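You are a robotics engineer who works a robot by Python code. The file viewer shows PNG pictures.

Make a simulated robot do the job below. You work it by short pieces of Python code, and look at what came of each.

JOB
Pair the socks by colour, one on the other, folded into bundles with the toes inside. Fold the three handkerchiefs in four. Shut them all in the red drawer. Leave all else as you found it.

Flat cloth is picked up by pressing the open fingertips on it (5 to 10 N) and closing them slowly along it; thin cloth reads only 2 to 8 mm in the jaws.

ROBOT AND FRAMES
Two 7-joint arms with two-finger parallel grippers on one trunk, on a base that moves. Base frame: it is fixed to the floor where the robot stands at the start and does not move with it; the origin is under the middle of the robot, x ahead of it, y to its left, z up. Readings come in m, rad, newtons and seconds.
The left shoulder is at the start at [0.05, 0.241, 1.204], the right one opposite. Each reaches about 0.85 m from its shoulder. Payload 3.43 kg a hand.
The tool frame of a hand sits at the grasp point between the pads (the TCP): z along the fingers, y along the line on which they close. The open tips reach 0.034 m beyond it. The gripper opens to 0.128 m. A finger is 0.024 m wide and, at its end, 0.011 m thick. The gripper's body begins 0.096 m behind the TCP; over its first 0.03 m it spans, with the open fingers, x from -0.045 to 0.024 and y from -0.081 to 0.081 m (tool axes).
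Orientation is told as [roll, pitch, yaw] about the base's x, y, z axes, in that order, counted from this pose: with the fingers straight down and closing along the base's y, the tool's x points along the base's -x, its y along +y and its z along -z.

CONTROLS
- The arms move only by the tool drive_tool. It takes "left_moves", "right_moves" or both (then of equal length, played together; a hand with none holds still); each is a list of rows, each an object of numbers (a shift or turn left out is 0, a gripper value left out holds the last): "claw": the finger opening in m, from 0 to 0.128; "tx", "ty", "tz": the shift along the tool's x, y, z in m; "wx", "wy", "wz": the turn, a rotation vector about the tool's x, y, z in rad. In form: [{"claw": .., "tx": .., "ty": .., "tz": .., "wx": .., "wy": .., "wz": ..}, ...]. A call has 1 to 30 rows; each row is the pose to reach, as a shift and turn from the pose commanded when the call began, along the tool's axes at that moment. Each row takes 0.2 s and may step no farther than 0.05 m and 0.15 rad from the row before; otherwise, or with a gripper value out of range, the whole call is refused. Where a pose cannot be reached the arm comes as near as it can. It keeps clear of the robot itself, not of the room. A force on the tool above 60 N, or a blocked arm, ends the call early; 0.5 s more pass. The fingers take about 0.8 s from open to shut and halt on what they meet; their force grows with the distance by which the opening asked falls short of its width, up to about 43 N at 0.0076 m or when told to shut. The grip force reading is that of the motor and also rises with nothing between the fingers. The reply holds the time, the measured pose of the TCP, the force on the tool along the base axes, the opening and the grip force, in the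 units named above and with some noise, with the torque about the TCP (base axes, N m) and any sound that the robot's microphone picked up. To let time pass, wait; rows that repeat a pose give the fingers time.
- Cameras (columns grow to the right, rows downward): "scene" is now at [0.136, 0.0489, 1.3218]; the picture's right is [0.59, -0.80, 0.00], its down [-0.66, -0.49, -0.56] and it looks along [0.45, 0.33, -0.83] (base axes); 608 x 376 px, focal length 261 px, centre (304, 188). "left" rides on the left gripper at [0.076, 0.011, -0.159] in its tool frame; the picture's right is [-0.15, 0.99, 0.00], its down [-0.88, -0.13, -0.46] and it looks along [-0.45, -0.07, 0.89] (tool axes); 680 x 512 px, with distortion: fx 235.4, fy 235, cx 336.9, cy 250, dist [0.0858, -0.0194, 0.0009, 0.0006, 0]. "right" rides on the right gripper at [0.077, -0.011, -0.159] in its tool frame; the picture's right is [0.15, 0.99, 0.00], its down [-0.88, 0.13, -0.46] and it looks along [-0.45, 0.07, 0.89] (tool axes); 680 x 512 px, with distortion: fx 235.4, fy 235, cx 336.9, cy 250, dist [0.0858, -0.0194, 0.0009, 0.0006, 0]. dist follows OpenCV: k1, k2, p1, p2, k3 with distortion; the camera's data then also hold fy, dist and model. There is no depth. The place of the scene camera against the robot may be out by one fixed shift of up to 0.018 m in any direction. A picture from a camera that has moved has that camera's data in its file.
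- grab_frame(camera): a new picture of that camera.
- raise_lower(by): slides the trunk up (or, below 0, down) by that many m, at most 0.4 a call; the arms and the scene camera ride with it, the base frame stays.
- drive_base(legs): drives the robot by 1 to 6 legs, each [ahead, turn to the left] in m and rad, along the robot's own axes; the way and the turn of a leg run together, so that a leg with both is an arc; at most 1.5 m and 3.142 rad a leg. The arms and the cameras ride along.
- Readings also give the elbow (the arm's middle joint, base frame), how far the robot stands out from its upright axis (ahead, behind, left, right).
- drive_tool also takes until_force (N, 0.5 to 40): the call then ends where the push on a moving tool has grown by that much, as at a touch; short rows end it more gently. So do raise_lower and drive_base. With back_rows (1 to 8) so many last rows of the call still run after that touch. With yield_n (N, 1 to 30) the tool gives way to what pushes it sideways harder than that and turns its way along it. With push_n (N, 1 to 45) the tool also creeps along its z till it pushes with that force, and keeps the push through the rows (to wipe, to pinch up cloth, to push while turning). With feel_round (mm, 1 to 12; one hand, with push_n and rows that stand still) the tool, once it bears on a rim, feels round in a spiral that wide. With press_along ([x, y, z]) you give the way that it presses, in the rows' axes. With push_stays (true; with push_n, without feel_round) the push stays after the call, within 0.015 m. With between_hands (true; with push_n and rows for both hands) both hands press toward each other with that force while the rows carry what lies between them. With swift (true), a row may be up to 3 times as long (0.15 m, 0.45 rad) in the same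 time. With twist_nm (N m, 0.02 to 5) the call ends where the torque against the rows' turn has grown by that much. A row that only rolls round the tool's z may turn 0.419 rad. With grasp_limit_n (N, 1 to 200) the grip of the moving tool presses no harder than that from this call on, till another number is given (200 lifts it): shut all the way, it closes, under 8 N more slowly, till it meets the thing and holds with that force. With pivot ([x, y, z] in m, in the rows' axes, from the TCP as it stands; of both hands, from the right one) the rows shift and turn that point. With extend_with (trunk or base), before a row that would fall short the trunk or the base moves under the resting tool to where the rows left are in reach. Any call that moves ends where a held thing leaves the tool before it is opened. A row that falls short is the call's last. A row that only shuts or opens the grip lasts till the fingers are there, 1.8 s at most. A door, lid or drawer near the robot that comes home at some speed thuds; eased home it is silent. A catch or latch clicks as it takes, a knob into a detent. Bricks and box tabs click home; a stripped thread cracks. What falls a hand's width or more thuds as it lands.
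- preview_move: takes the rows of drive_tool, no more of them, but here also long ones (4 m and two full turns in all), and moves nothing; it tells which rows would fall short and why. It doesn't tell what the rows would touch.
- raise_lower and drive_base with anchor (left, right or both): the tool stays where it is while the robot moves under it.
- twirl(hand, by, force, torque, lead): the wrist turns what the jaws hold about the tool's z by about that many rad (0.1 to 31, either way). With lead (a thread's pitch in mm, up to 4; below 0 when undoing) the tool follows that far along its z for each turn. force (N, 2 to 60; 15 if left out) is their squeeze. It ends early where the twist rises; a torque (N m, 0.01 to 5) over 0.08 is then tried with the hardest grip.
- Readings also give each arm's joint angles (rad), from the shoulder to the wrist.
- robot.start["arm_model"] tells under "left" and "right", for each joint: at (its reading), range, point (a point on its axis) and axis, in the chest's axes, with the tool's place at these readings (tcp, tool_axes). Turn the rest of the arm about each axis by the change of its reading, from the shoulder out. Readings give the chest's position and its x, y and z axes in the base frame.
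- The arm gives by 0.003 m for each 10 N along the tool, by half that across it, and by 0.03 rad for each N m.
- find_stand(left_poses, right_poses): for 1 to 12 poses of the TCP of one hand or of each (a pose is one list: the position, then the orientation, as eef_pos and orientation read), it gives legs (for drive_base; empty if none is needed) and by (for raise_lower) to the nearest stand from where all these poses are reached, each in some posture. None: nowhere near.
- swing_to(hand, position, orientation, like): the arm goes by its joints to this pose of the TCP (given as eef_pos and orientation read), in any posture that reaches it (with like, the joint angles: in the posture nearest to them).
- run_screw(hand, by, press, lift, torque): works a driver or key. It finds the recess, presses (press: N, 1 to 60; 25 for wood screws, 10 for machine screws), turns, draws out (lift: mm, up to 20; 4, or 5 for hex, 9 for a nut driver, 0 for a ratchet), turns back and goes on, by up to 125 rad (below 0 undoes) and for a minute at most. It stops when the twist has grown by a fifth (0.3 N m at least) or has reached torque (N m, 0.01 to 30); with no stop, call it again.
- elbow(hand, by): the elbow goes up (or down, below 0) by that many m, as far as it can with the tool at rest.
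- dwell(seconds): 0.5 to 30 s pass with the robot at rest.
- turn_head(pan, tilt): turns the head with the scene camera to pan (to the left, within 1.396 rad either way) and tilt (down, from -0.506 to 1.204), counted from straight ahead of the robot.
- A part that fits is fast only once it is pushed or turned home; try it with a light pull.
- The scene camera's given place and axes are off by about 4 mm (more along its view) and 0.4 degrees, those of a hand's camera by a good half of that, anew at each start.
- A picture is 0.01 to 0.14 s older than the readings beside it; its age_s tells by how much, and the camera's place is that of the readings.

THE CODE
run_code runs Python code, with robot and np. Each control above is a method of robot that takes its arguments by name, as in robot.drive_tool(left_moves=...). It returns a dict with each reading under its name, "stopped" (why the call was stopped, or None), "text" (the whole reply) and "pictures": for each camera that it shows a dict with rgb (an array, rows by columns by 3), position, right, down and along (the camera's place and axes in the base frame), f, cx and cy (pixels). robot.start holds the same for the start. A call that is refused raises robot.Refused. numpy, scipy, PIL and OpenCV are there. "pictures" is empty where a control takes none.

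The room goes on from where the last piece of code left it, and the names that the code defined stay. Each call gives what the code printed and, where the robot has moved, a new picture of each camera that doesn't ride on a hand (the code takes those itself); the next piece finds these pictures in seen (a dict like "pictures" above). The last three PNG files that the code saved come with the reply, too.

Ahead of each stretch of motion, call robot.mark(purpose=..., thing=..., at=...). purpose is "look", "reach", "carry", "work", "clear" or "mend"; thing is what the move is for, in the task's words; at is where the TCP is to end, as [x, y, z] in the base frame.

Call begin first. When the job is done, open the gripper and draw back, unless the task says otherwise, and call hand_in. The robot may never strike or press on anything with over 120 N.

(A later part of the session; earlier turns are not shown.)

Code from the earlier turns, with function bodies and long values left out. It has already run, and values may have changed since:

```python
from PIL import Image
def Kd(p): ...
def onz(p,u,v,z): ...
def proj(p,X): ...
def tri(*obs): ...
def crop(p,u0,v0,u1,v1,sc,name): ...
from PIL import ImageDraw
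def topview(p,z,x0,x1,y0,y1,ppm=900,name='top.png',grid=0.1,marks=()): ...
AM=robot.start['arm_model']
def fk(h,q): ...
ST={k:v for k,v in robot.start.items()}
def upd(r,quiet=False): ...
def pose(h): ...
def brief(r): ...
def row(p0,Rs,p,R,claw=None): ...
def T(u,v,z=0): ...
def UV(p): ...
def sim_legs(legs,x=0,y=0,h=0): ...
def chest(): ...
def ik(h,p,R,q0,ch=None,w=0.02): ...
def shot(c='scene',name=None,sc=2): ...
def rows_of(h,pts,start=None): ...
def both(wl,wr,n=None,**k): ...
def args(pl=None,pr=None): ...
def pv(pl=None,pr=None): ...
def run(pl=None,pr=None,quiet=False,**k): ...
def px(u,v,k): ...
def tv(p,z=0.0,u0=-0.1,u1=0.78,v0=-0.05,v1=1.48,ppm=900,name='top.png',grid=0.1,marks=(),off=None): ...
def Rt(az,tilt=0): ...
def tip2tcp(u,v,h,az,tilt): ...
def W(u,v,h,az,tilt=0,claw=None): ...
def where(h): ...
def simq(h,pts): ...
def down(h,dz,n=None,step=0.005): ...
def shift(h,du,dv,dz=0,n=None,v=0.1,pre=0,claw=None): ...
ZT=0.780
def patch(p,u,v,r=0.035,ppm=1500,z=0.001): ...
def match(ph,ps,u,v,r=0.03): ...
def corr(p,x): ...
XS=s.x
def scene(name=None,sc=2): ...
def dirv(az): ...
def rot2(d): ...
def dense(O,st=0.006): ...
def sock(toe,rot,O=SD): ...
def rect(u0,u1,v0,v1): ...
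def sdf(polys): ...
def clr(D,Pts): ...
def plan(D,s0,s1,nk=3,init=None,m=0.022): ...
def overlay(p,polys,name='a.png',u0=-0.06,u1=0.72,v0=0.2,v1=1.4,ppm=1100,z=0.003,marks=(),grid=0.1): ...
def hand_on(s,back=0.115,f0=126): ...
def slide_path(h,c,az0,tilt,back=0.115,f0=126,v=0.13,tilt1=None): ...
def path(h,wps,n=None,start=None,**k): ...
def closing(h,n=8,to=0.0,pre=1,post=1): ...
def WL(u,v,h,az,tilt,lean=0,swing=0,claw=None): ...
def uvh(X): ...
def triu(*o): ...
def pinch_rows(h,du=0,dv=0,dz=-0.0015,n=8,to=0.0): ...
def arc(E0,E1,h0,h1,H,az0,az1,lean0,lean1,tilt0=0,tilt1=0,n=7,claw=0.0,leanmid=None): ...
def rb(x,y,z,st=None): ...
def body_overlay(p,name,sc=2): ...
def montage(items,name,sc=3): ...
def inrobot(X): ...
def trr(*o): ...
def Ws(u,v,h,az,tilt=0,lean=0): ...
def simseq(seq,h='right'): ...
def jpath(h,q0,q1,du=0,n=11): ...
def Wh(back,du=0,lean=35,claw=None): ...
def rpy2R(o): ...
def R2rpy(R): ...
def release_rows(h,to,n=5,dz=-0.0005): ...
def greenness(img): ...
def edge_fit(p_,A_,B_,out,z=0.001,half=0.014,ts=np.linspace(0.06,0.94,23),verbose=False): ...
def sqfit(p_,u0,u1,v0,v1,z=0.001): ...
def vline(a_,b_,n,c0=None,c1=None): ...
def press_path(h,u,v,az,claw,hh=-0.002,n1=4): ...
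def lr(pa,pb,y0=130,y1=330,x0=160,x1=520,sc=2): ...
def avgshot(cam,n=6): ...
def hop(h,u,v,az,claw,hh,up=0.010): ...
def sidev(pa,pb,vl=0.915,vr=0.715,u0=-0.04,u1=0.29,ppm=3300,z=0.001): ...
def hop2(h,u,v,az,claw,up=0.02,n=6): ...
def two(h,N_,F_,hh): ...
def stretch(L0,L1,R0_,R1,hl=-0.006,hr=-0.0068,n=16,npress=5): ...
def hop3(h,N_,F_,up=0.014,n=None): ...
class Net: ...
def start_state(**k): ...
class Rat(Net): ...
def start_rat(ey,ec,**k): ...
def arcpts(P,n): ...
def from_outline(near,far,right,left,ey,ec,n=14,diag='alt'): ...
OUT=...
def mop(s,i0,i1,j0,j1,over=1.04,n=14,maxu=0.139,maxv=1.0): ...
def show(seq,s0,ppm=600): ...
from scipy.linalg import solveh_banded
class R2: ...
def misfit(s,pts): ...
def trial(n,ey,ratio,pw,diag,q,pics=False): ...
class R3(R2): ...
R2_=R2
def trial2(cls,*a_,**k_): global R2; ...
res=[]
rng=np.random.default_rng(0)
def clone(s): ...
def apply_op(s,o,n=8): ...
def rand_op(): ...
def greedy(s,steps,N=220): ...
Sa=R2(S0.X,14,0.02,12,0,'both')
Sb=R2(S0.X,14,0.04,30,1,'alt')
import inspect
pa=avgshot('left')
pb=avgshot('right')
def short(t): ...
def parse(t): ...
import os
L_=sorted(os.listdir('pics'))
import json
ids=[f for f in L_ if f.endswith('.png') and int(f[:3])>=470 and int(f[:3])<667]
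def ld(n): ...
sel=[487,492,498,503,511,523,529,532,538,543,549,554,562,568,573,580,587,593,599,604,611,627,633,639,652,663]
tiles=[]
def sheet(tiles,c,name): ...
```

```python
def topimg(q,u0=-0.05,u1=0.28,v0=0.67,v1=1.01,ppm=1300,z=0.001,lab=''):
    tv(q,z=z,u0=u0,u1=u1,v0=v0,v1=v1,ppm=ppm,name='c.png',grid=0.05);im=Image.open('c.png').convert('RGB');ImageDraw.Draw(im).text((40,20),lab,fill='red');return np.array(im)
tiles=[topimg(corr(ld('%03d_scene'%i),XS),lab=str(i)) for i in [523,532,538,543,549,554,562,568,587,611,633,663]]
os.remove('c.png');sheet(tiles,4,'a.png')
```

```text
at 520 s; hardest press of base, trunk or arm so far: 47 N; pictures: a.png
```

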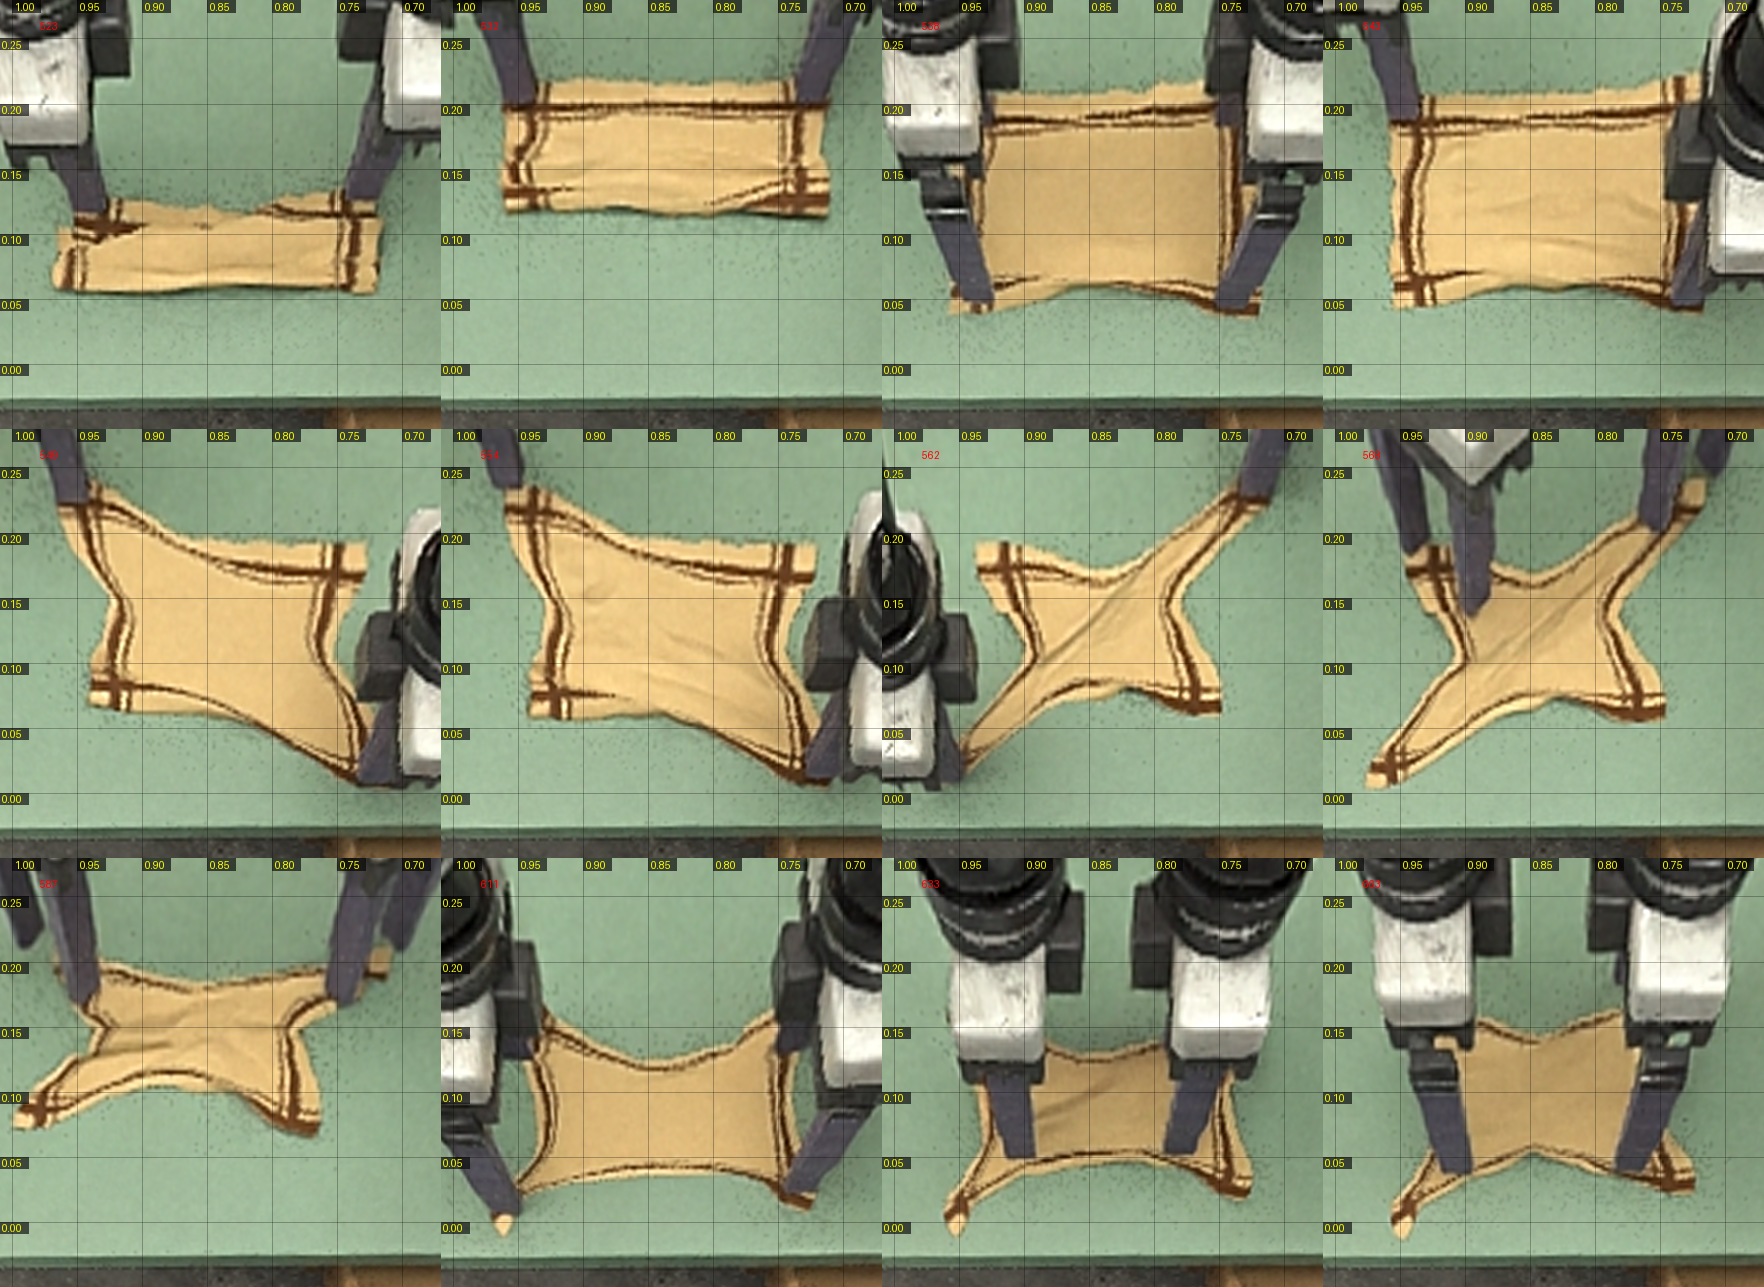

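```python
for S_ in (Sa,Sb): print({k:v for k,v in S_.__dict__.items() if np.isscalar(v)},type(S_))
try:
    print(len(res));print(sorted(res,key=lambda x:sum(x[-1]) if hasattr(x[-1],'__len__') else x[-1])[:12])
except Exception as e: print(e,res)
import time
t0=time.time();print(trial(14,Sa.ey,Sa.ratio,Sa.pw,'alt',Sa.q),time.time()-t0)
```

```text
{'n': 14, 'ey': 0.02, 'ratio': 12, 'pw': 0, 'q': 0.0, 'a': 0.020384615384615386, 'bw': 32, 'N': 392} <class 'R2'>
{'n': 14, 'ey': 0.04, 'ratio': 30, 'pw': 1, 'q': 0.0, 'a': 0.020384615384615386, 'bw': 32, 'N': 392} <class 'R2'>
128
[(np.float64(0.0235), 'alt', 0.3, 30, 0, 0, array([0.0086, 0.0121, 0.0028])), (np.float64(0.0251), 'both', 0.3, 30, 0, 0, array([0.0102, 0.0116, 0.0034])), (np.float64(0.0254), 'alt', 0.3, 30, 0, 1, array([0.0095, 0.0129, 0.003 ])), (np.float64(0.0264), 'alt', 0.0, 30, 0, 0, array([0.0092, 0.0149, 0.0023])), (np.float64(0.0264), 'alt', 0.3, 30, 1, 0, array([0.0097, 0.0142, 0.0025])), (np.float64(0.0268), 'both', 0.0, 100, 1, 0, array([0.0092, 0.0138, 0.0039])), (np.float64(0.0269), 'both', 0.3, 100, 1, 1, array([0.0098, 0.0125, 0.0046])), (np.float64(0.027), 'alt', 0.3, 100, 1, 1, array([0.0091, 0.0141, 0.0039])), (np.float64(0.0274), 'both', 0.3, 100, 1, 0, array([0.0096, 0.0135, 0.0044])), (np.float64(0.0282), 'both', 0.0, 100, 0, 0, array([0.0093, 0.0148, 0.0041])), (np.float64(0.0283), 'alt', 0.0, 30, 1, 0, array([0.0102, 0.0158, 0.0023])), (np.float64(0.0284), 'alt', 0.0, 30, 0, 1, array([0.0096, 0.0162, 0.0026]))]
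[np.float64(0.008206677556998583), np.float64(0.0115380179504853), np.float64(0.0029412931676962876)] 0.08242058753967285
at 520 s; hardest press of base, trunk or arm so far: 47 N; pictures: none, as the robot has not moved
```

```python
print(R2_, type(R2_))
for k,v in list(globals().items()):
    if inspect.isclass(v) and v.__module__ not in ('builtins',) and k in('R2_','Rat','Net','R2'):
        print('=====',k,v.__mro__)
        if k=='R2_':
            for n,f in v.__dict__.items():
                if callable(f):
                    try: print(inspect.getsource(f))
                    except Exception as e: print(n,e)
```

```text
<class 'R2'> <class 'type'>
at 520 s; hardest press of base, trunk or arm so far: 47 N; pictures: none, as the robot has not moved
```

```python
def pairs(L,name,box=(130,90,550,400),sc=1.1,c=4):
    tiles=[]
    for n in L:
        q=ld(n);im=Image.fromarray(q['rgb']).crop(box);im=im.resize((int(im.width*sc),int(im.height*sc)),Image.BICUBIC);ImageDraw.Draw(im).text((4,4),n,fill='red');tiles.append(np.array(im))
    sheet(tiles,c,name)
pairs(['483_left','484_right','488_left','489_right','493_left','494_right','499_left','500_right','504_left','505_right','512_left','513_right'],'a.png')
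pairs(['524_left','525_right','534_left','535_right','539_left','540_right','544_left','545_right','550_left','551_right','557_left','558_right'],'b.png')
pairs(['563_left','564_right','569_left','570_right','574_left','575_right','581_left','582_right','588_left','589_right','612_left','613_right'],'c.png')
```

```text
at 520 s; hardest press of base, trunk or arm so far: 47 N; pictures: a.png, b.png, c.png
```

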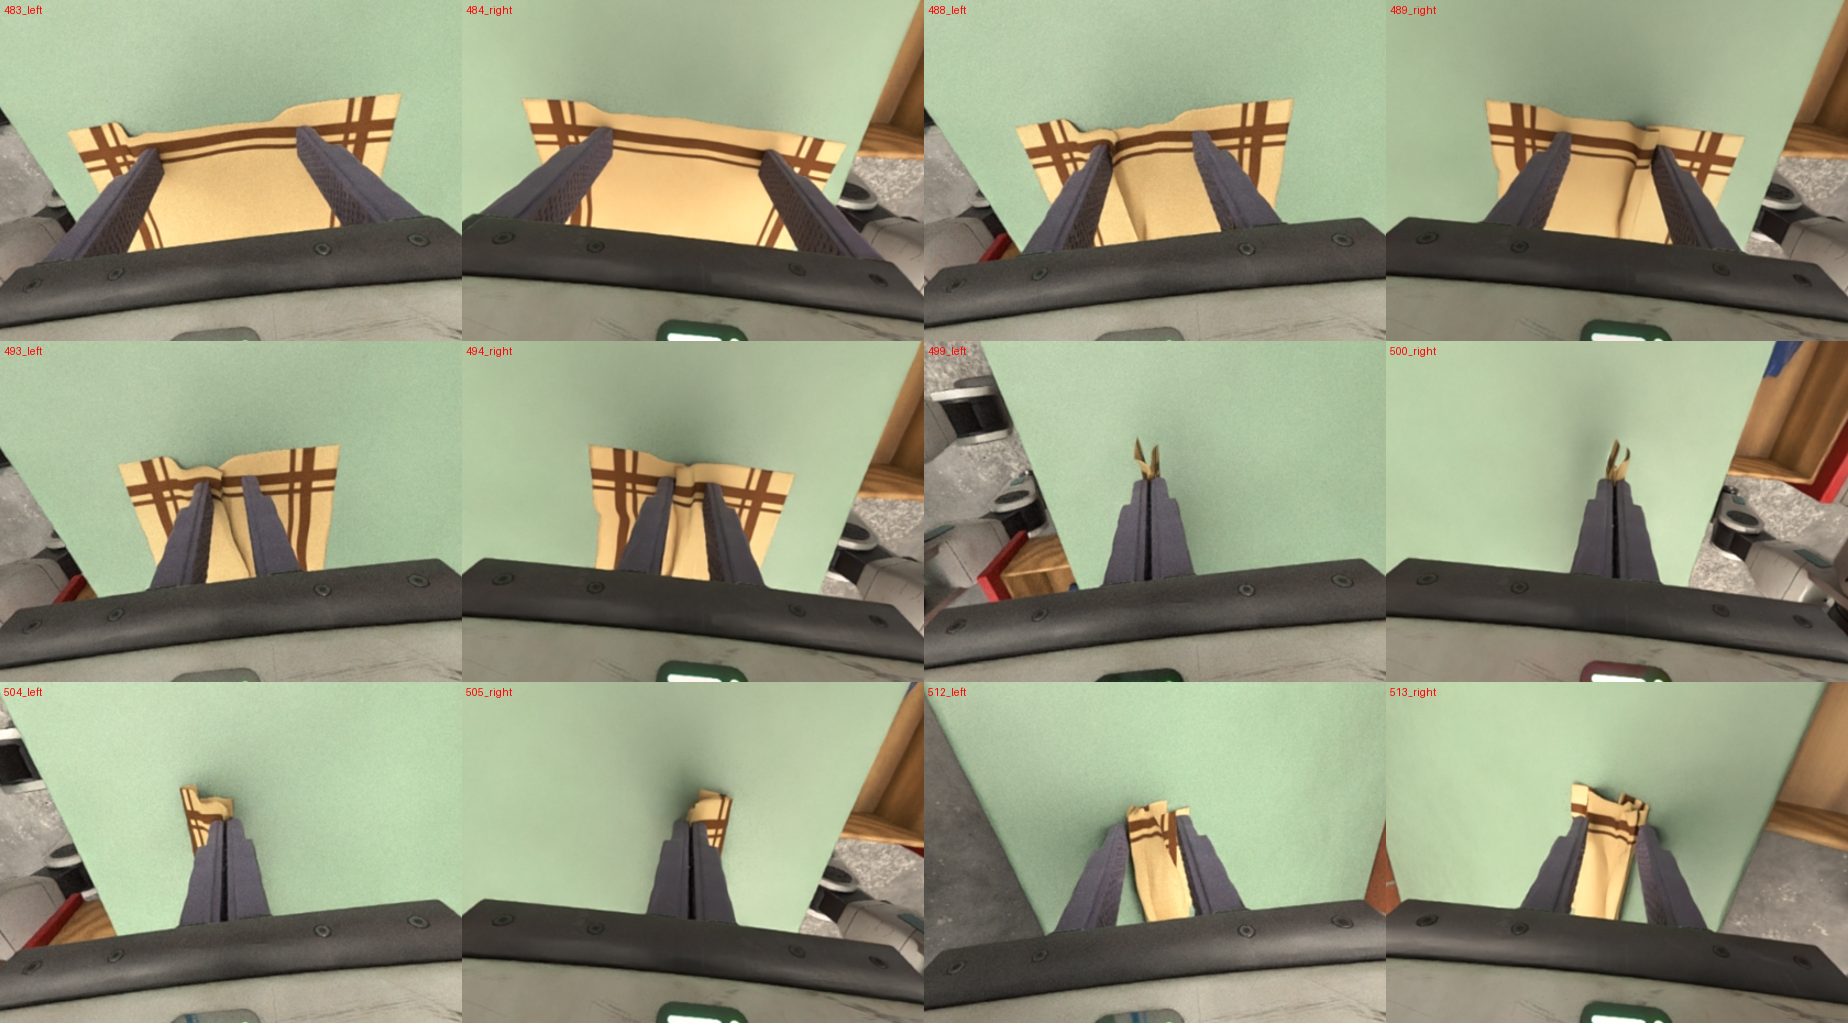

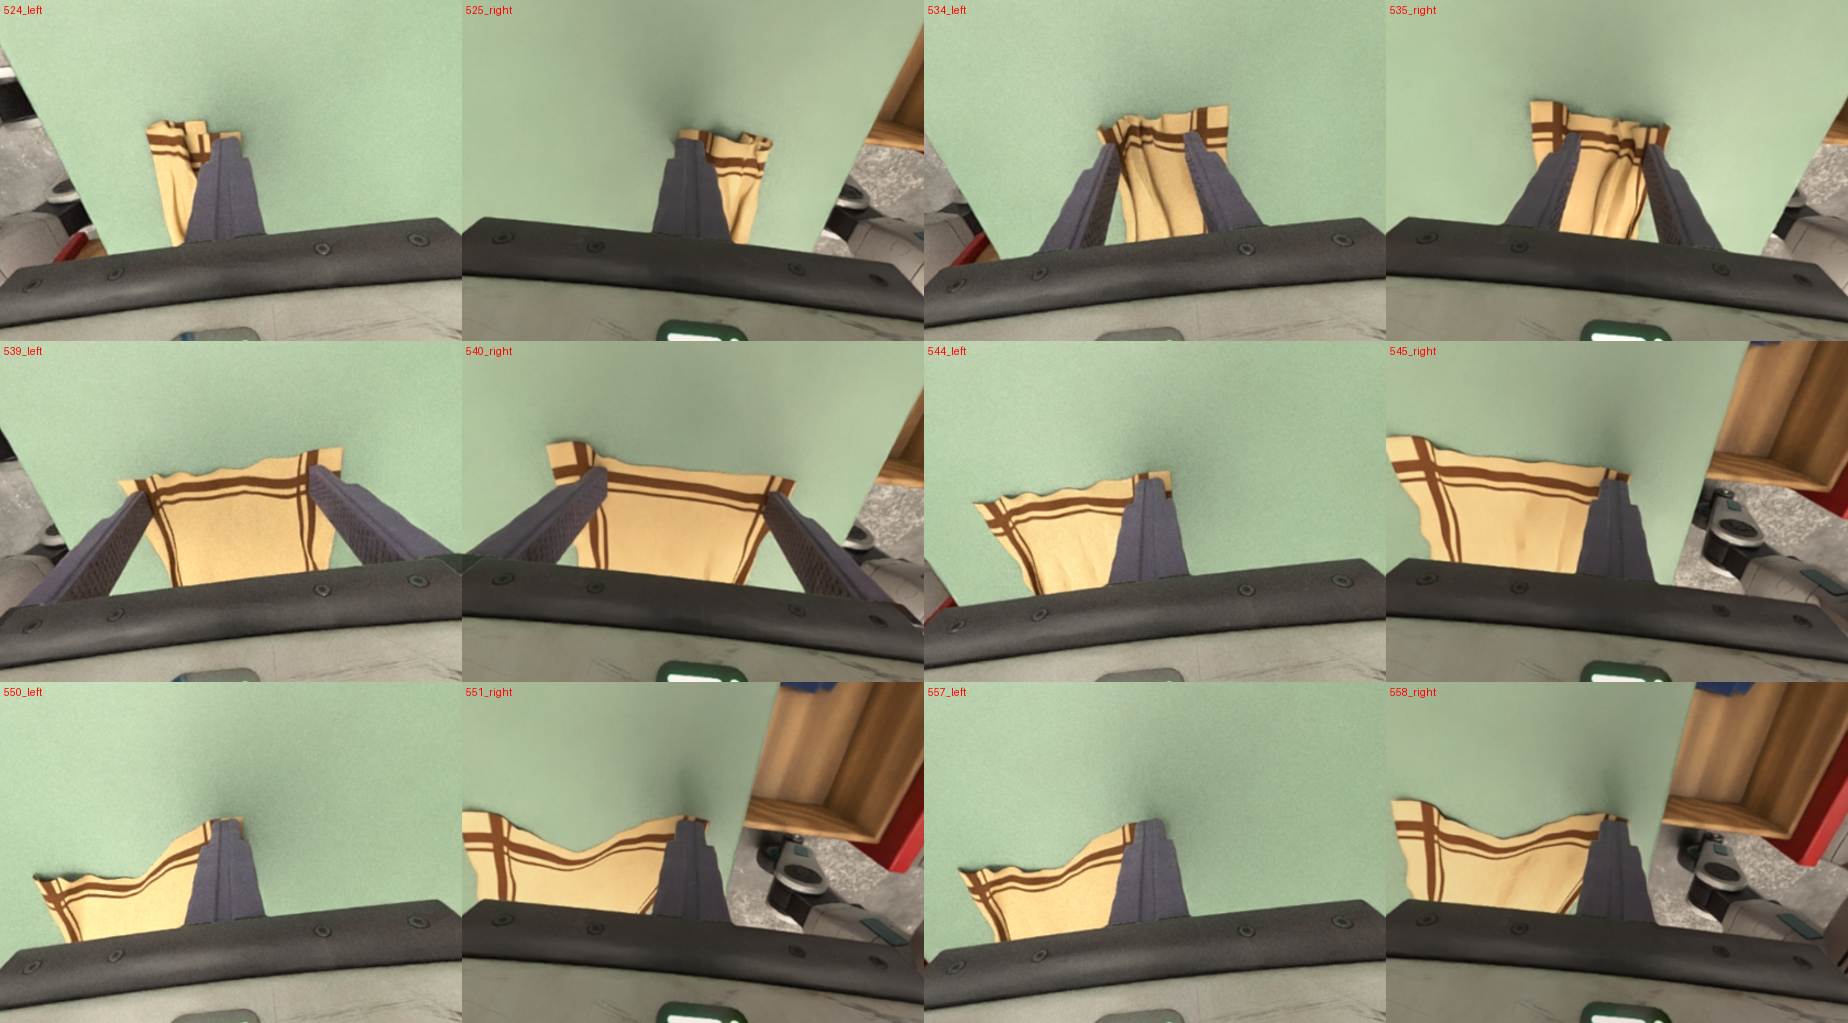

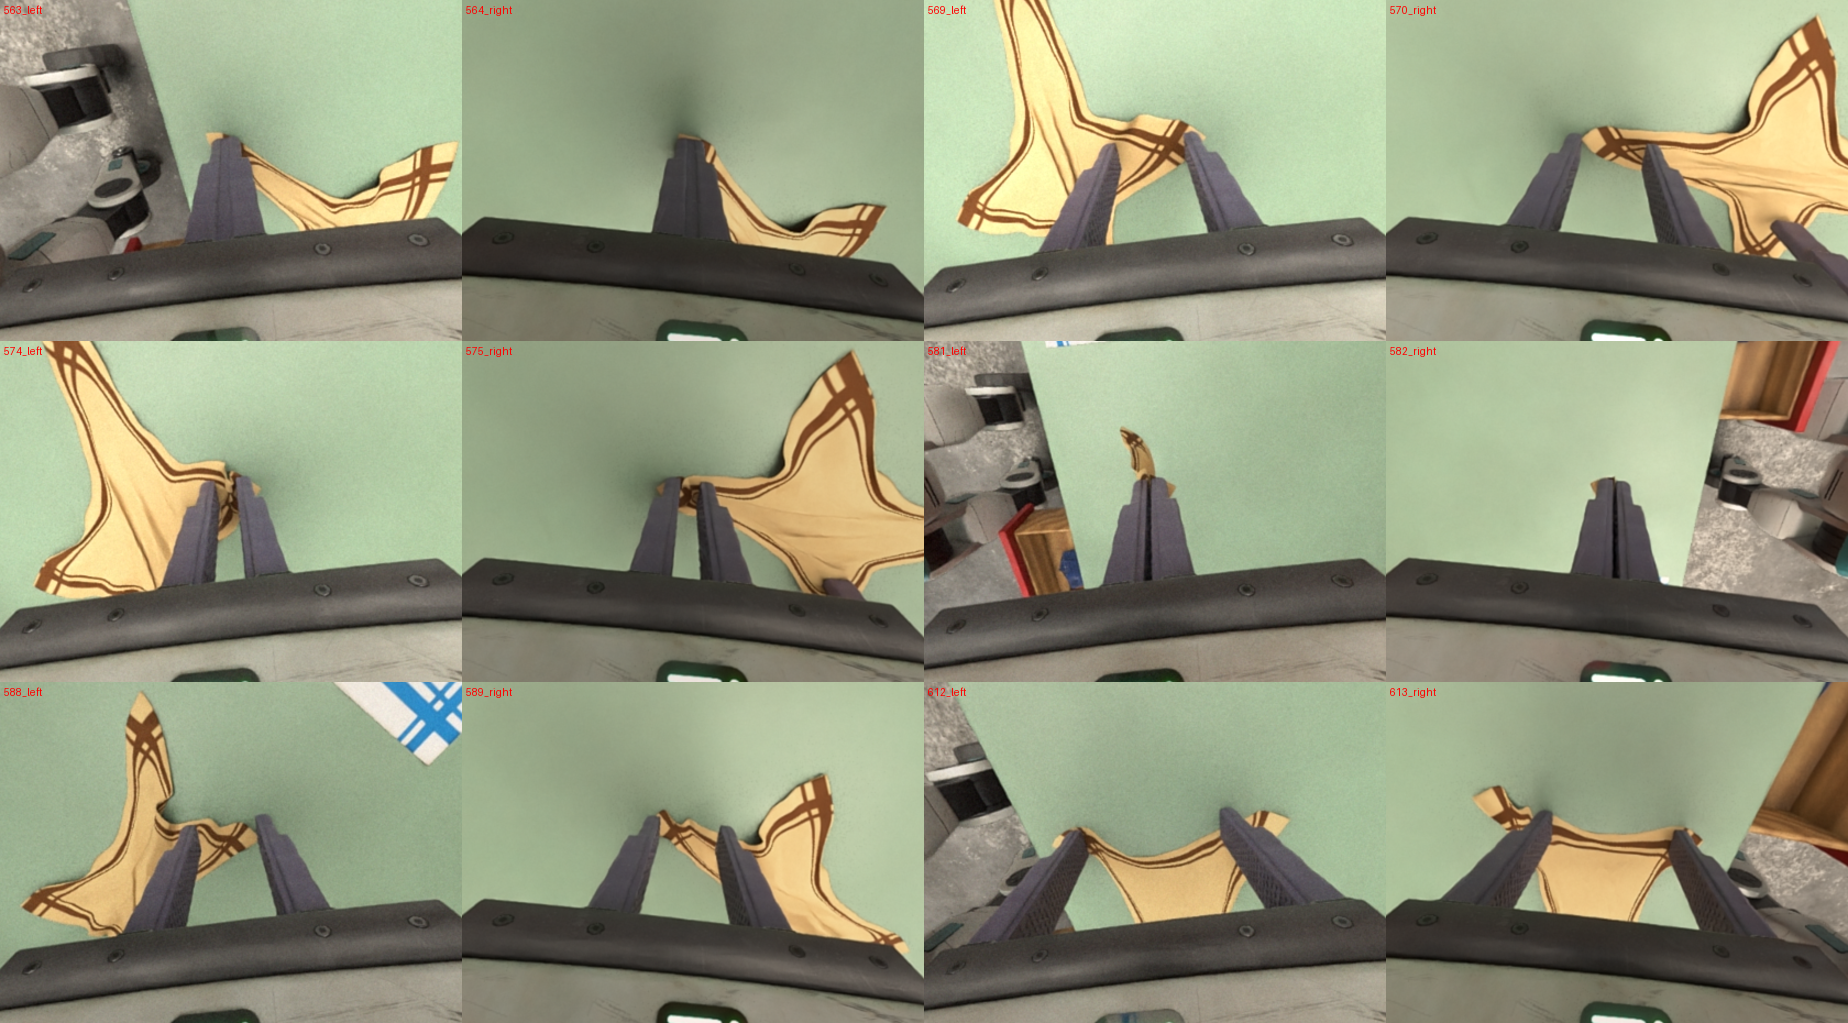

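```python
for j in AM['right']['joints'] if 'joints' in AM['right'] else []: print(j)
print(AM['right'].keys() if isinstance(AM['right'],dict) else type(AM['right']))
print(ZT,uvh(ST['chest position']))
```

```text
dict_keys(['at', 'range', 'point', 'axis', 'slides', 'tcp', 'tool_axes'])
0.78 [-0.358  0.844  0.426]
at 520 s; hardest press of base, trunk or arm so far: 47 N; pictures: none, as the robot has not moved
```

```python
np.set_printoptions(suppress=True,linewidth=160)
for k in ['range','point','axis','tcp']: print(k,np.round(AM['right'][k],3).tolist())
for du in (0,0.06,0.14):
  for lean in (35,45):
    pl,pr=both([WL(-0.02+du,0.965,0.003,-90,0,-lean,claw=0.03)],[WL(-0.02+du,0.725,0.003,90,0,lean,claw=0.03)])
    print(du,lean,end=' ');pv(pl,pr)
```

```text
range [[-1.152, 2.967], [-0.401, 2.566], [-2.566, 2.566], [0.035, 2.513], [-2.862, 2.862], [-2.007, 2.007], [-3.002, 3.002]]
point [[0.05, -0.177, 0.0], [0.05, -0.241, 0.0], [0.125, -0.255, -0.053], [0.304, -0.268, -0.176], [0.316, -0.172, -0.159], [0.304, 0.023, -0.1], [0.304, 0.023, -0.155]]
axis [[0.0, -1.0, 0.0], [-0.581, 0.0, -0.814], [0.805, -0.148, -0.575], [0.542, -0.211, 0.813], [-0.058, 0.956, 0.287], [-0.998, -0.061, -0.0], [0.0, -0.0, -1.0]]
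tcp [0.304, 0.023, -0.336]
0 35 preview(8 rows): every row is in reach
0 45 preview(10 rows): left hand would fall short: row 9, 10 (row 9: the arm would meet the robot's body; short by 0.01 m and 0.052 rad; no clear posture reaches the last pose from here; it does with the base -0.1 m ahead and 0.0 to the left; it does with the tool turned by [-0.017, 0.262, 0.0] rad about the base axes; with extend_with the robot looks for a place from which the rows are in reach)
right hand would fall short: row 9, 10 (row 9: the arm would meet the robot's body; short by 0.009 m and 0.052 rad; no clear posture reaches the last pose from here; it does with the base -0.1 m ahead and 0.0 to the left; it does with the tool turned by [-0.14, 0.175, -0.122] rad about the base axes; with extend_with the robot looks for a place from which the rows are in reach)
0.06 35 preview(8 rows): every row is in reach
0.06 45 preview(10 rows): every row is in reach
0.14 35 preview(8 rows): every row is in reach
0.14 45 preview(10 rows): every row is in reach
at 520 s; hardest press of base, trunk or arm so far: 47 N; pictures: scene
```

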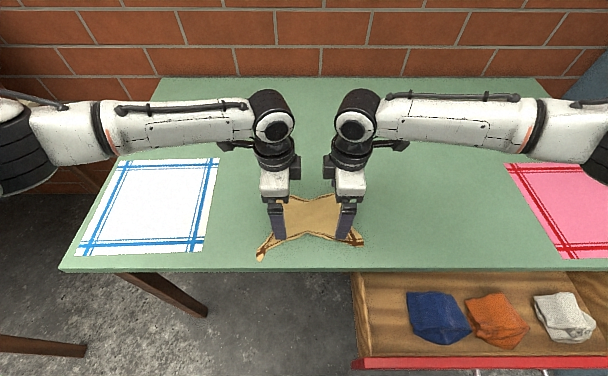

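```python
class Q3:
    def __init__(s,G,Lu,Lv,ey=0.03,ratio=25,floor=0.3,diag='alt'):
        s.nu,s.nv=G.shape[:2];nu,nv=s.nu,s.nv;s.X=G.reshape(-1,2).copy();s.M=np.array([(a,b) for a in np.linspace(0,Lu,nu) for b in np.linspace(0,Lv,nv)]);E=[];ix=lambda i,j:i*nv+j
        for i in range(nu):
            for j in range(nv):
                if i+1<nu:E.append((ix(i,j),ix(i+1,j)))
                if j+1<nv:E.append((ix(i,j),ix(i,j+1)))
                if i+1<nu and j+1<nv:
                    if diag in('both','d1') or(diag=='alt' and (i+j)%2==0):E.append((ix(i,j),ix(i+1,j+1)))
                    if diag in('both','d2') or(diag=='alt' and (i+j)%2==1):E.append((ix(i+1,j),ix(i,j+1)))
        s.E=np.array(E);ln=lambda X:np.linalg.norm(X[s.E[:,0]]-X[s.E[:,1]],axis=1);s.L0=ln(s.M);s.R=np.clip(ln(s.X),floor*s.L0,s.L0);s.a=Lu/(nu-1);s.ey,s.ratio,s.floor=ey,ratio,floor;s.A0=Lu*Lv
        D=np.c_[2*s.E[:,0],2*s.E[:,0]+1,2*s.E[:,1],2*s.E[:,1]+1];s.D=D;I=np.repeat(D,4,1);J=np.tile(D,(1,4));s.mask=I>=J;s.bw=int((I-J).max())+1;s.N=2*nu*nv;s.flat=((I-J)*s.N+J)[s.mask]
    def step(s,idx,dx,cap=6,iso=0.002,its=6):
        ft=s.ey*s.a;fc=ft/s.ratio;tgt=s.X[idx]+dx;X0=s.X.copy()
        for it in range(its):
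            d=s.X[s.E[:,1]]-s.X[s.E[:,0]];l=np.linalg.norm(d,axis=1)+1e-9;t=d/l[:,None];e=l-s.R
            F=np.clip(e,np.minimum(-fc,l-s.floor*s.L0),np.maximum(ft,l-s.L0));k=np.where(abs(e)>1e-9,F/np.where(abs(e)>1e-9,e,1),1)
            b=np.c_[-t,t];bn=np.c_[t[:,1],-t[:,0],-t[:,1],t[:,0]];kn=iso+np.maximum(F,0)/l
            V=k[:,None]*(b[:,:,None]*b[:,None,:]).reshape(-1,16)+kn[:,None]*(bn[:,:,None]*bn[:,None,:]).reshape(-1,16)
            ab=np.bincount(s.flat,V[s.mask],s.bw*s.N).reshape(s.bw,s.N);ab[0]+=1e-5
            f=-np.bincount(s.D.ravel(),(b*F[:,None]).ravel(),s.N)
            if len(idx):
                g=tgt-s.X[idx];kp=np.minimum(20,cap*ft/(np.linalg.norm(g,axis=1)+1e-9)) if it else np.full(len(idx),20.)
                for c in(0,1): ab[0,2*idx+c]+=kp;f[2*idx+c]+=kp*g[:,c]
            s.X+=solveh_banded(ab,f,lower=True,check_finite=False).reshape(-1,2)
        l=np.linalg.norm(s.X[s.E[:,0]]-s.X[s.E[:,1]],axis=1);s.R=np.clip(np.clip(s.R,l-ft,l+fc),s.floor*s.L0,s.L0)
    def op(s,pads,n=None,cap=6):
        """pads: (centre,half sizes,angle,move)"""
        n=n or max(3,int(max(np.linalg.norm(p_[3]) for p_ in pads)/0.0012))
        for i in range(n):
            idx=[];D=[]
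            for c,hs,an,mv in pads:
                mv=np.array(mv,float);x=s.X-(np.array(c)+mv*i/n);ca,sa=np.cos(an),np.sin(an);ii=np.where((abs(x@[ca,sa])<=hs[0])&(abs(x@[-sa,ca])<=hs[1]))[0];idx+=list(ii);D+=[mv/n]*len(ii)
            if not idx: return
            s.step(np.array(idx),np.array(D),cap)
        for k_ in range(2): s.step(np.zeros(0,int),np.zeros((0,2)))
    def G(s): return s.X.reshape(s.nu,s.nv,2)
    def ring(s): G=s.G();return np.r_[G[0,:-1],G[:-1,-1],G[-1,:0:-1],G[:0:-1,0]]
    def area(s): P=s.ring();return abs(np.sum(P[:,0]*np.roll(P[:,1],-1)-P[:,1]*np.roll(P[:,0],-1)))/2
    def hull(s): return ConvexHull(s.X).volume
    def copy(s): t=copy.copy(s);t.X=s.X.copy();t.R=s.R.copy();return t
    def img(s,W_=0.2,px=300,lab=''):
        im=Image.new('RGB',(px,px),'white');d=ImageDraw.Draw(im);c=(s.X.max(0)+s.X.min(0))/2;f=lambda q:((c[1]-q[1])/W_*px+px/2,(c[0]-q[0])/W_*px+px/2);G=s.G()
        for i in range(s.nu): d.line([f(q) for q in G[i]],fill='black')
        for j in range(s.nv): d.line([f(q) for q in G[:,j]],fill='black')
        d.text((2,2),'%s A%.2f H%.2f'%(lab,s.area()/s.A0,s.hull()/s.A0),fill='red');return np.array(im)
from scipy.spatial import ConvexHull
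def harm(near,far,right,left,n):
    G=np.zeros((n,n,2));G[0]=arcpts(near,n);G[-1]=arcpts(far,n);G[:,0]=arcpts(right,n);G[:,-1]=arcpts(left,n);G[1:-1,1:-1]=G[0].mean(0)
    for it in range(3000): G[1:-1,1:-1]=(G[:-2,1:-1]+G[2:,1:-1]+G[1:-1,:-2]+G[1:-1,2:])/4
    return G
GF=harm(n=33,**OUT);K0=Q3(GF[16:,16:]-GF[16,16],0.1325,0.1325)
tiles=[K0.img(lab='start')]
s=K0.copy();G=s.G();cs=[G[0,0],G[-1,0],G[0,-1],G[-1,-1]];tg=np.array([(0,0),(.135,0),(0,.135),(.135,.135)]);ins=np.array([(1,1),(-1,1),(1,-1),(-1,-1)])*0.003
t0=time.time();s.op([(c+i_,(0.006,0.012),0,t-c) for c,t,i_ in zip(cs,tg,ins)]);print(time.time()-t0);S4c=s;tiles.append(s.img(lab='4corner'))
def band(s,ax,pos,c2,gap,d,Lh=0.0425,th=0.011,an=0):
    e=np.array([np.cos(an),np.sin(an)]) if ax==0 else np.array([-np.sin(an),np.cos(an)]);c=np.array([pos,c2]) if ax==0 else np.array([c2,pos]);hs=(th/2,Lh) if ax==0 else (Lh,th/2)
    s.op([(c-e*(gap+th)/2,hs,an,-e*d/2),(c+e*(gap+th)/2,hs,an,e*d/2)])
def greedy3(s,steps,Lh,N=60,gaps=(0.004,0.01,0.02,0.035),axes=(0,1)):
    out=[]
    for k_ in range(steps):
        best=None
        for i in range(N):
            ax=rng.choice(axes);x=s.X[rng.integers(len(s.X))];gap=rng.choice(gaps);d=min(gap*rng.choice([0.6,1.2,2]),0.04);mid=(s.X.max(0)+s.X.min(0))/2
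            c2=x[1-ax] if Lh<0.03 else (x[1-ax]+2*mid[1-ax])/3
            t=s.copy();band(t,ax,x[ax],c2,gap,d,Lh)
            if best is None or t.area()>best[0]: best=(t.area(),t,(int(ax),gap,round(d,3)))
        s=best[1];out.append(s);print(k_,round(s.area()/s.A0,3),round(s.hull()/s.A0,3),best[2],end=' | ')
    print();return out
t0=time.time();o1=greedy3(K0,8,0.0425,N=40);print(time.time()-t0)
tiles+=[x.img(lab='L1') for x in o1]
sheet(tiles,5,'sim.png')
```

```text
0.2145082950592041
0 0.463 0.567 (0, np.float64(0.035), 0.04) | 1 0.484 0.584 (1, np.float64(0.035), 0.04) | 2 0.525 0.599 (1, np.float64(0.035), 0.04) | 3 0.549 0.609 (0, np.float64(0.01), np.float64(0.02)) | 4 0.576 0.631 (0, np.float64(0.01), np.float64(0.02)) | 5 0.589 0.638 (1, np.float64(0.004), np.float64(0.005)) | 6 0.601 0.64 (1, np.float64(0.01), np.float64(0.02)) | 7 0.602 0.635 (0, np.float64(0.004), np.float64(0.005)) | 
9.554030656814575
at 520 s; hardest press of base, trunk or arm so far: 47 N; pictures: sim.png
```

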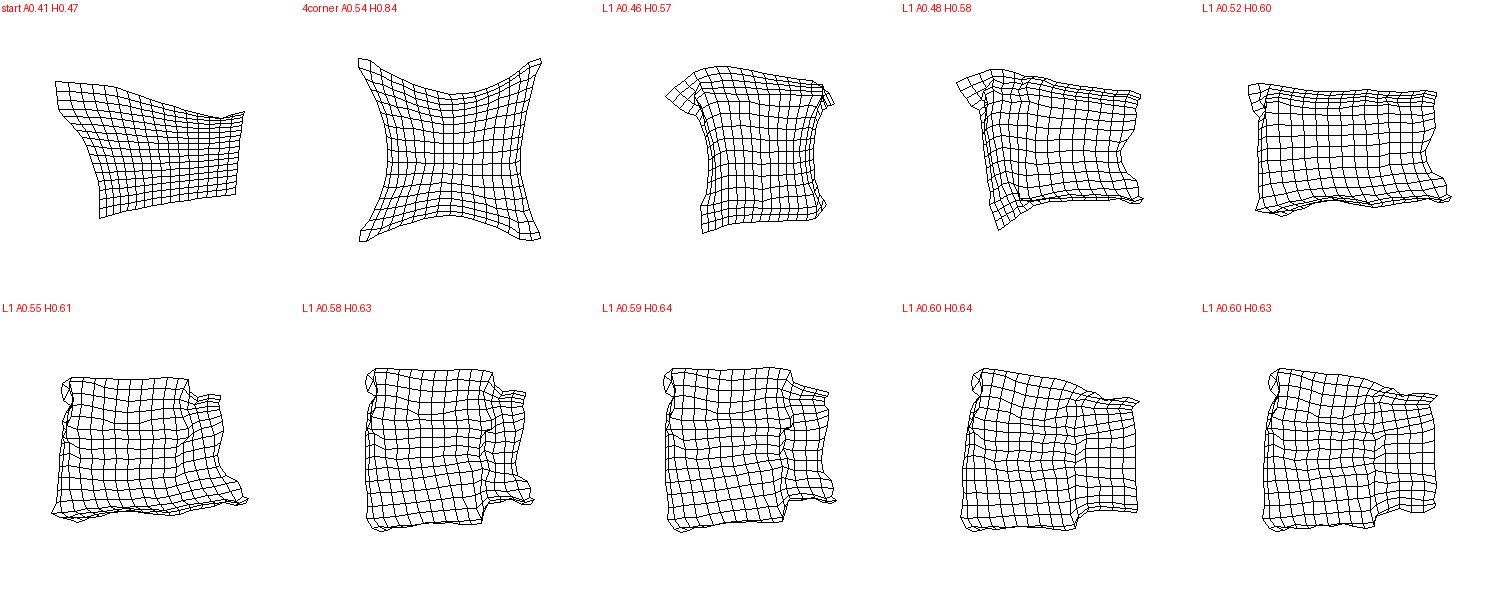

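```python
def op4(s,o,minsp=0.10):
    i0,i1,j0,j1,fu,fv,ax=o;G=s.G();a=s.a;P=np.array([G[i0,j0],G[i1,j0],G[i0,j1],G[i1,j1]]);c_=P.mean(0)
    cu=(np.linalg.norm(P[1]-P[0])+np.linalg.norm(P[3]-P[2]))/2;cv=(np.linalg.norm(P[2]-P[0])+np.linalg.norm(P[3]-P[1]))/2
    du=cu+fu*((i1-i0)*a*1.03-cu);dv=cv+fv*((j1-j0)*a*1.03-cv)
    sp=cv if ax==0 else cu
    hs=(0.0055,0.012) if ax==0 else (0.012,0.0055)
    if sp<minsp:
        if sp<0.04: return False
        hs=(0.0055,0.005) if ax==0 else (0.005,0.0055)
    Q=c_+np.array([(-du/2,-dv/2),(du/2,-dv/2),(-du/2,dv/2),(du/2,dv/2)])
    s.op([(p_,hs,0,q_-p_) for p_,q_ in zip(P,Q)],cap=10);return True
def rop(n):
    while True:
        i0,i1=sorted(rng.integers(0,n,2));j0,j1=sorted(rng.integers(0,n,2))
        if rng.random()<0.5: i0=int(rng.integers(0,6));i1=n-1-i0
        if rng.random()<0.5: j0=int(rng.integers(0,6));j1=n-1-j0
        if i1-i0>=4 and j1-j0>=4: return (int(i0),int(i1),int(j0),int(j1),float(rng.choice([0.3,0.7,1])),float(rng.choice([0.3,0.7,1])),int(rng.integers(2)))
def greedy4(s,steps,N=80,wh=0.3):
    out=[]
    for k_ in range(steps):
        best=None
        for i in range(N):
            o=rop(s.nu);t=s.copy()
            if not op4(t,o): continue
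            sc=t.area()+wh*t.hull()
            if best is None or sc>best[0]: best=(sc,t,o)
        s=best[1];out.append(s);print(k_,round(s.area()/s.A0,3),round(s.hull()/s.A0,3),best[2])
    return out
t0=time.time();o2=greedy4(K0,5,N=60);print(time.time()-t0)
o3=greedy4(S4c,5,N=60)
sheet([x.img() for x in o2+o3],5,'sim.png')
```

```text
0 0.424 0.664 (1, 15, 2, 14, 1.0, 0.3, 1)
1 0.446 0.804 (0, 16, 0, 16, 1.0, 0.7, 1)
2 0.509 0.836 (1, 15, 1, 15, 1.0, 1.0, 1)
3 0.511 0.833 (1, 16, 1, 14, 0.7, 0.3, 0)
4 0.507 0.849 (0, 16, 1, 15, 0.7, 0.3, 0)
9.766334772109985
0 0.536 0.84 (1, 16, 1, 15, 0.3, 1.0, 0)
1 0.534 0.844 (0, 16, 1, 15, 1.0, 0.7, 1)
2 0.555 0.819 (0, 16, 2, 14, 1.0, 0.7, 1)
3 0.565 0.811 (0, 16, 2, 14, 1.0, 1.0, 1)
4 0.562 0.828 (1, 15, 0, 16, 0.7, 0.3, 1)
at 520 s; hardest press of base, trunk or arm so far: 47 N; pictures: sim.png
```

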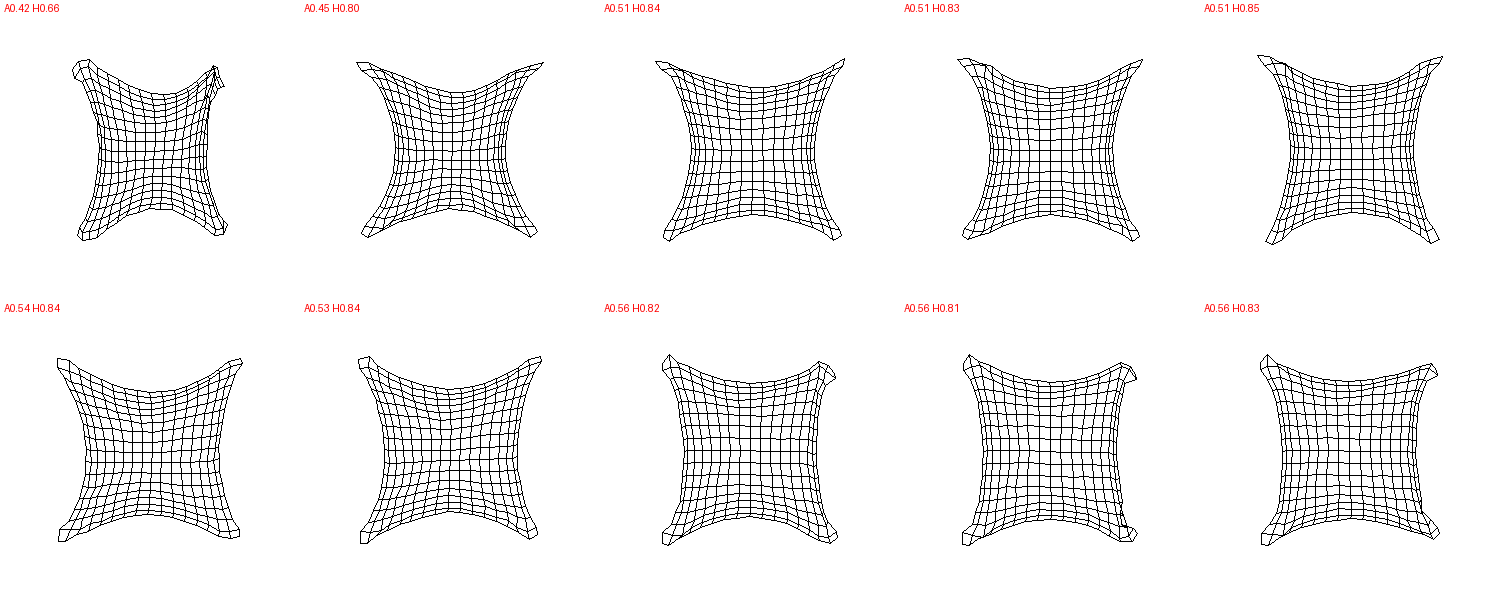

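```python
def tippts(h):
    p_,R_=pose(h);o=ST[h+'_opening']/2
    return np.array([p_+R_@[x,s*y,z] for s in(-1,1) for x,y,z in[(0.012,o,0.034),(-0.012,o,0.034),(0.012,o+0.011,0.034),(0.012,o,-0.034),(-0.012,o,-0.034)]])
def marked(q,pts,box,sc):
    im=Image.fromarray(q['rgb']).crop(box);im=im.resize((im.width*sc,im.height*sc),Image.BICUBIC);d=ImageDraw.Draw(im)
    for x,y in proj(q,pts):
        x=(x+0.5-box[0])*sc;y=(y+0.5-box[1])*sc;d.ellipse([x-2,y-2,x+2,y+2],fill='red')
    return np.array(im)
edge=np.array([T(-0.021,v_,0) for v_ in np.arange(0.6,1.1,0.02)])
Image.fromarray(np.vstack([marked(pa,np.r_[tippts('left'),edge],(150,170,520,320),4),marked(pb,np.r_[tippts('right'),edge],(150,170,520,320),4)])).save('a.png')
print(XS)
```

```text
[-0.00408823  0.00864766 -0.00677379  0.00024394  0.00347801  0.00055447]
at 520 s; hardest press of base, trunk or arm so far: 47 N; pictures: a.png
```

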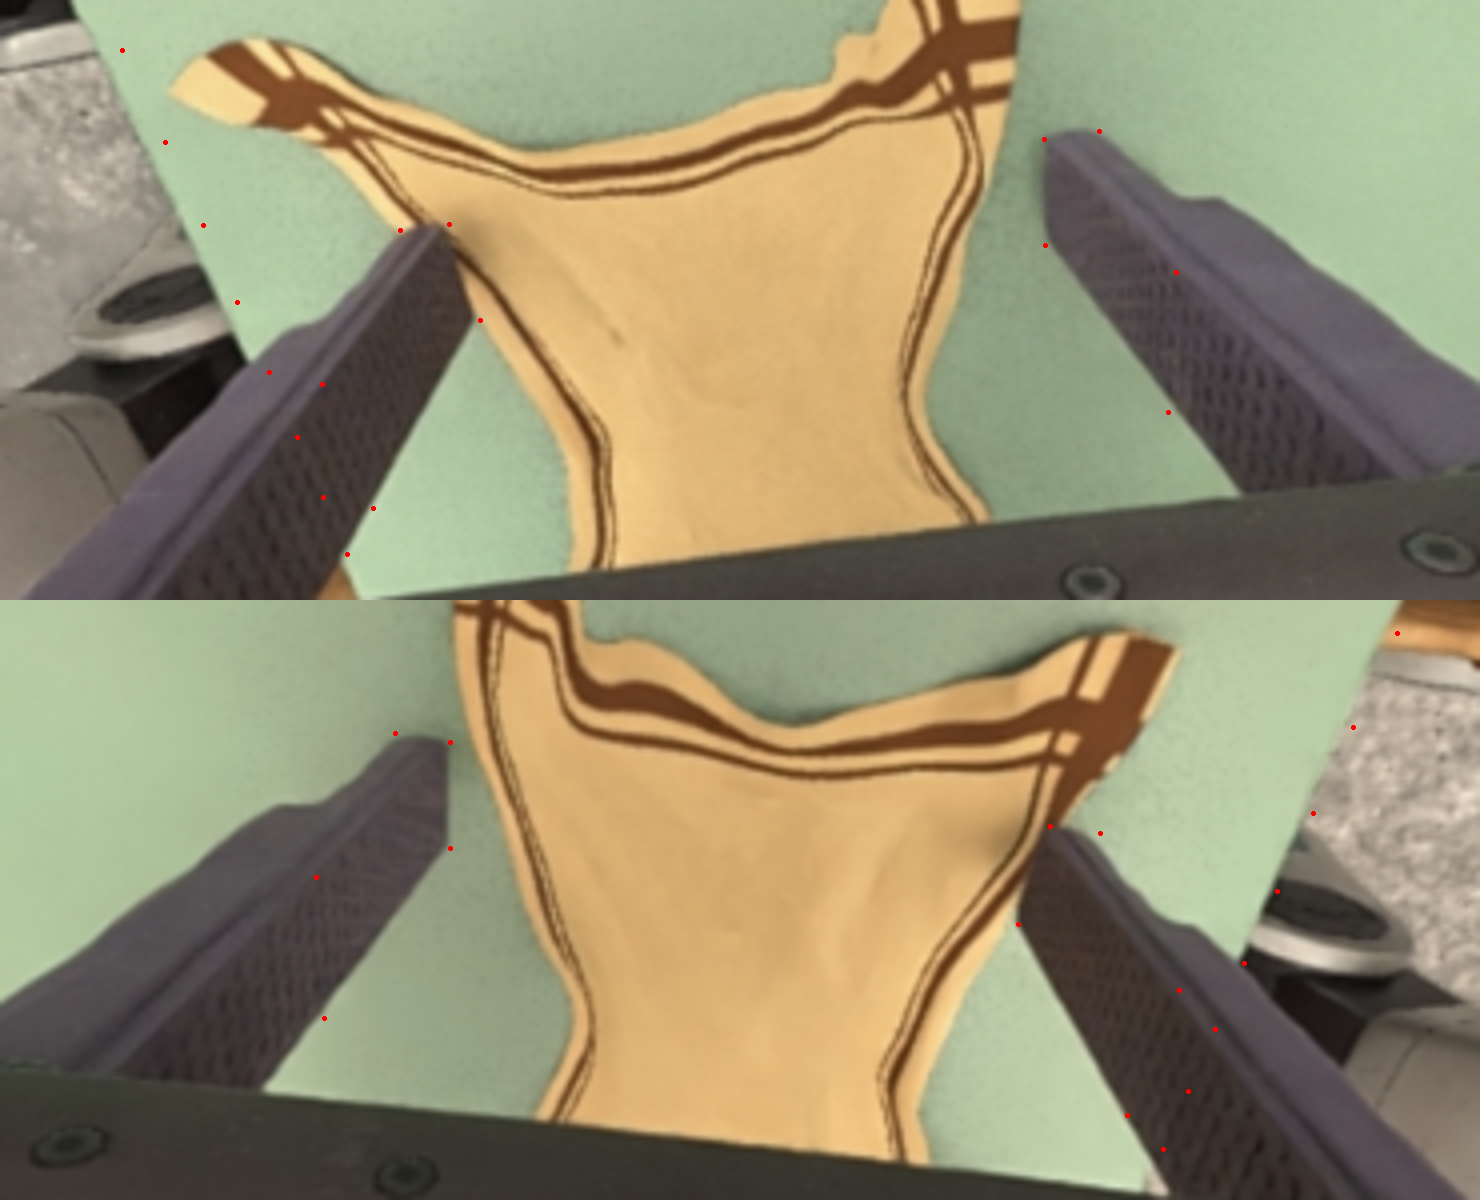

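```python
def rot2(x,a): c,s=np.cos(a),np.sin(a);x=np.asarray(x,float);return np.array([c*x[0]-s*x[1],s*x[0]+c*x[1]])
def smooth(n): s=np.arange(1,n+1)/n;return 3*s**2-2*s**3
c0=np.array([0.099,0.845]);c1=np.array([0.051,0.855]);psi=np.radians(-8.5)
P={}
for h,pc,az,hh in(('left',(0.0955,0.905),-90,-0.0006),('right',(0.1025,0.785),90,-0.0014)):
    a_=W(*pc,0.006,az,0,0.094);g=W(*pc,hh,az,0,0.094)
    pts=path(h,[a_],n=4)+vline(a_,g,3,0.094,0.094)+[g]
    for s_ in smooth(8):
        x=c0+(c1-c0)*s_+rot2(np.array(pc)-c0,psi*s_);pts.append(W(*x,hh,az+np.degrees(psi*s_),0,0.094))
    P[h]=pts
pv(P['left'],P['right'])
robot.mark(purpose='work',thing='yellow handkerchief',at=list(map(float,P['right'][-1][0])))
r=run(P['left'],P['right'])
pa=avgshot('left',3);pb=avgshot('right',3);lr(pa,pb,y0=100,y1=340,x0=120,x1=560,sc=2)
sidev(pa,pb,vl=0.95,vr=0.76,u0=-0.07,u1=0.17,ppm=3600)
```

```text
preview(16 rows): every row is in reach
t=523.6 stopped=None
  left [0.565, 0.9567, 0.8151] [0.0, 0.002, -1.639] F [3.0, -0.7, 4.4] open 0.0936 gf 0.0 q [1.299, 0.41, -1.731, 1.7, 1.281, -1.346, -0.384] elb [0.456, 1.227, 1.124]
  right [0.5648, 0.8365, 0.8144] [0.0, -0.002, 1.504] F [4.6, 1.0, 5.9] open 0.0936 gf 0.1 q [1.3, 0.372, -1.745, 1.712, 1.274, -1.342, -0.019] elb [0.521, 0.548, 1.123]
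  > left joints allow a turn about the tool's z of: [2.618, -3.142]
  > right joints allow a turn about the tool's z of: [2.967, -2.793]
  > hardest press of base, trunk or arm so far: 47 N
  > stops so far: 1
at 524 s; hardest press of base, trunk or arm so far: 47 N; pictures: scene, lr.png, ab.png
```

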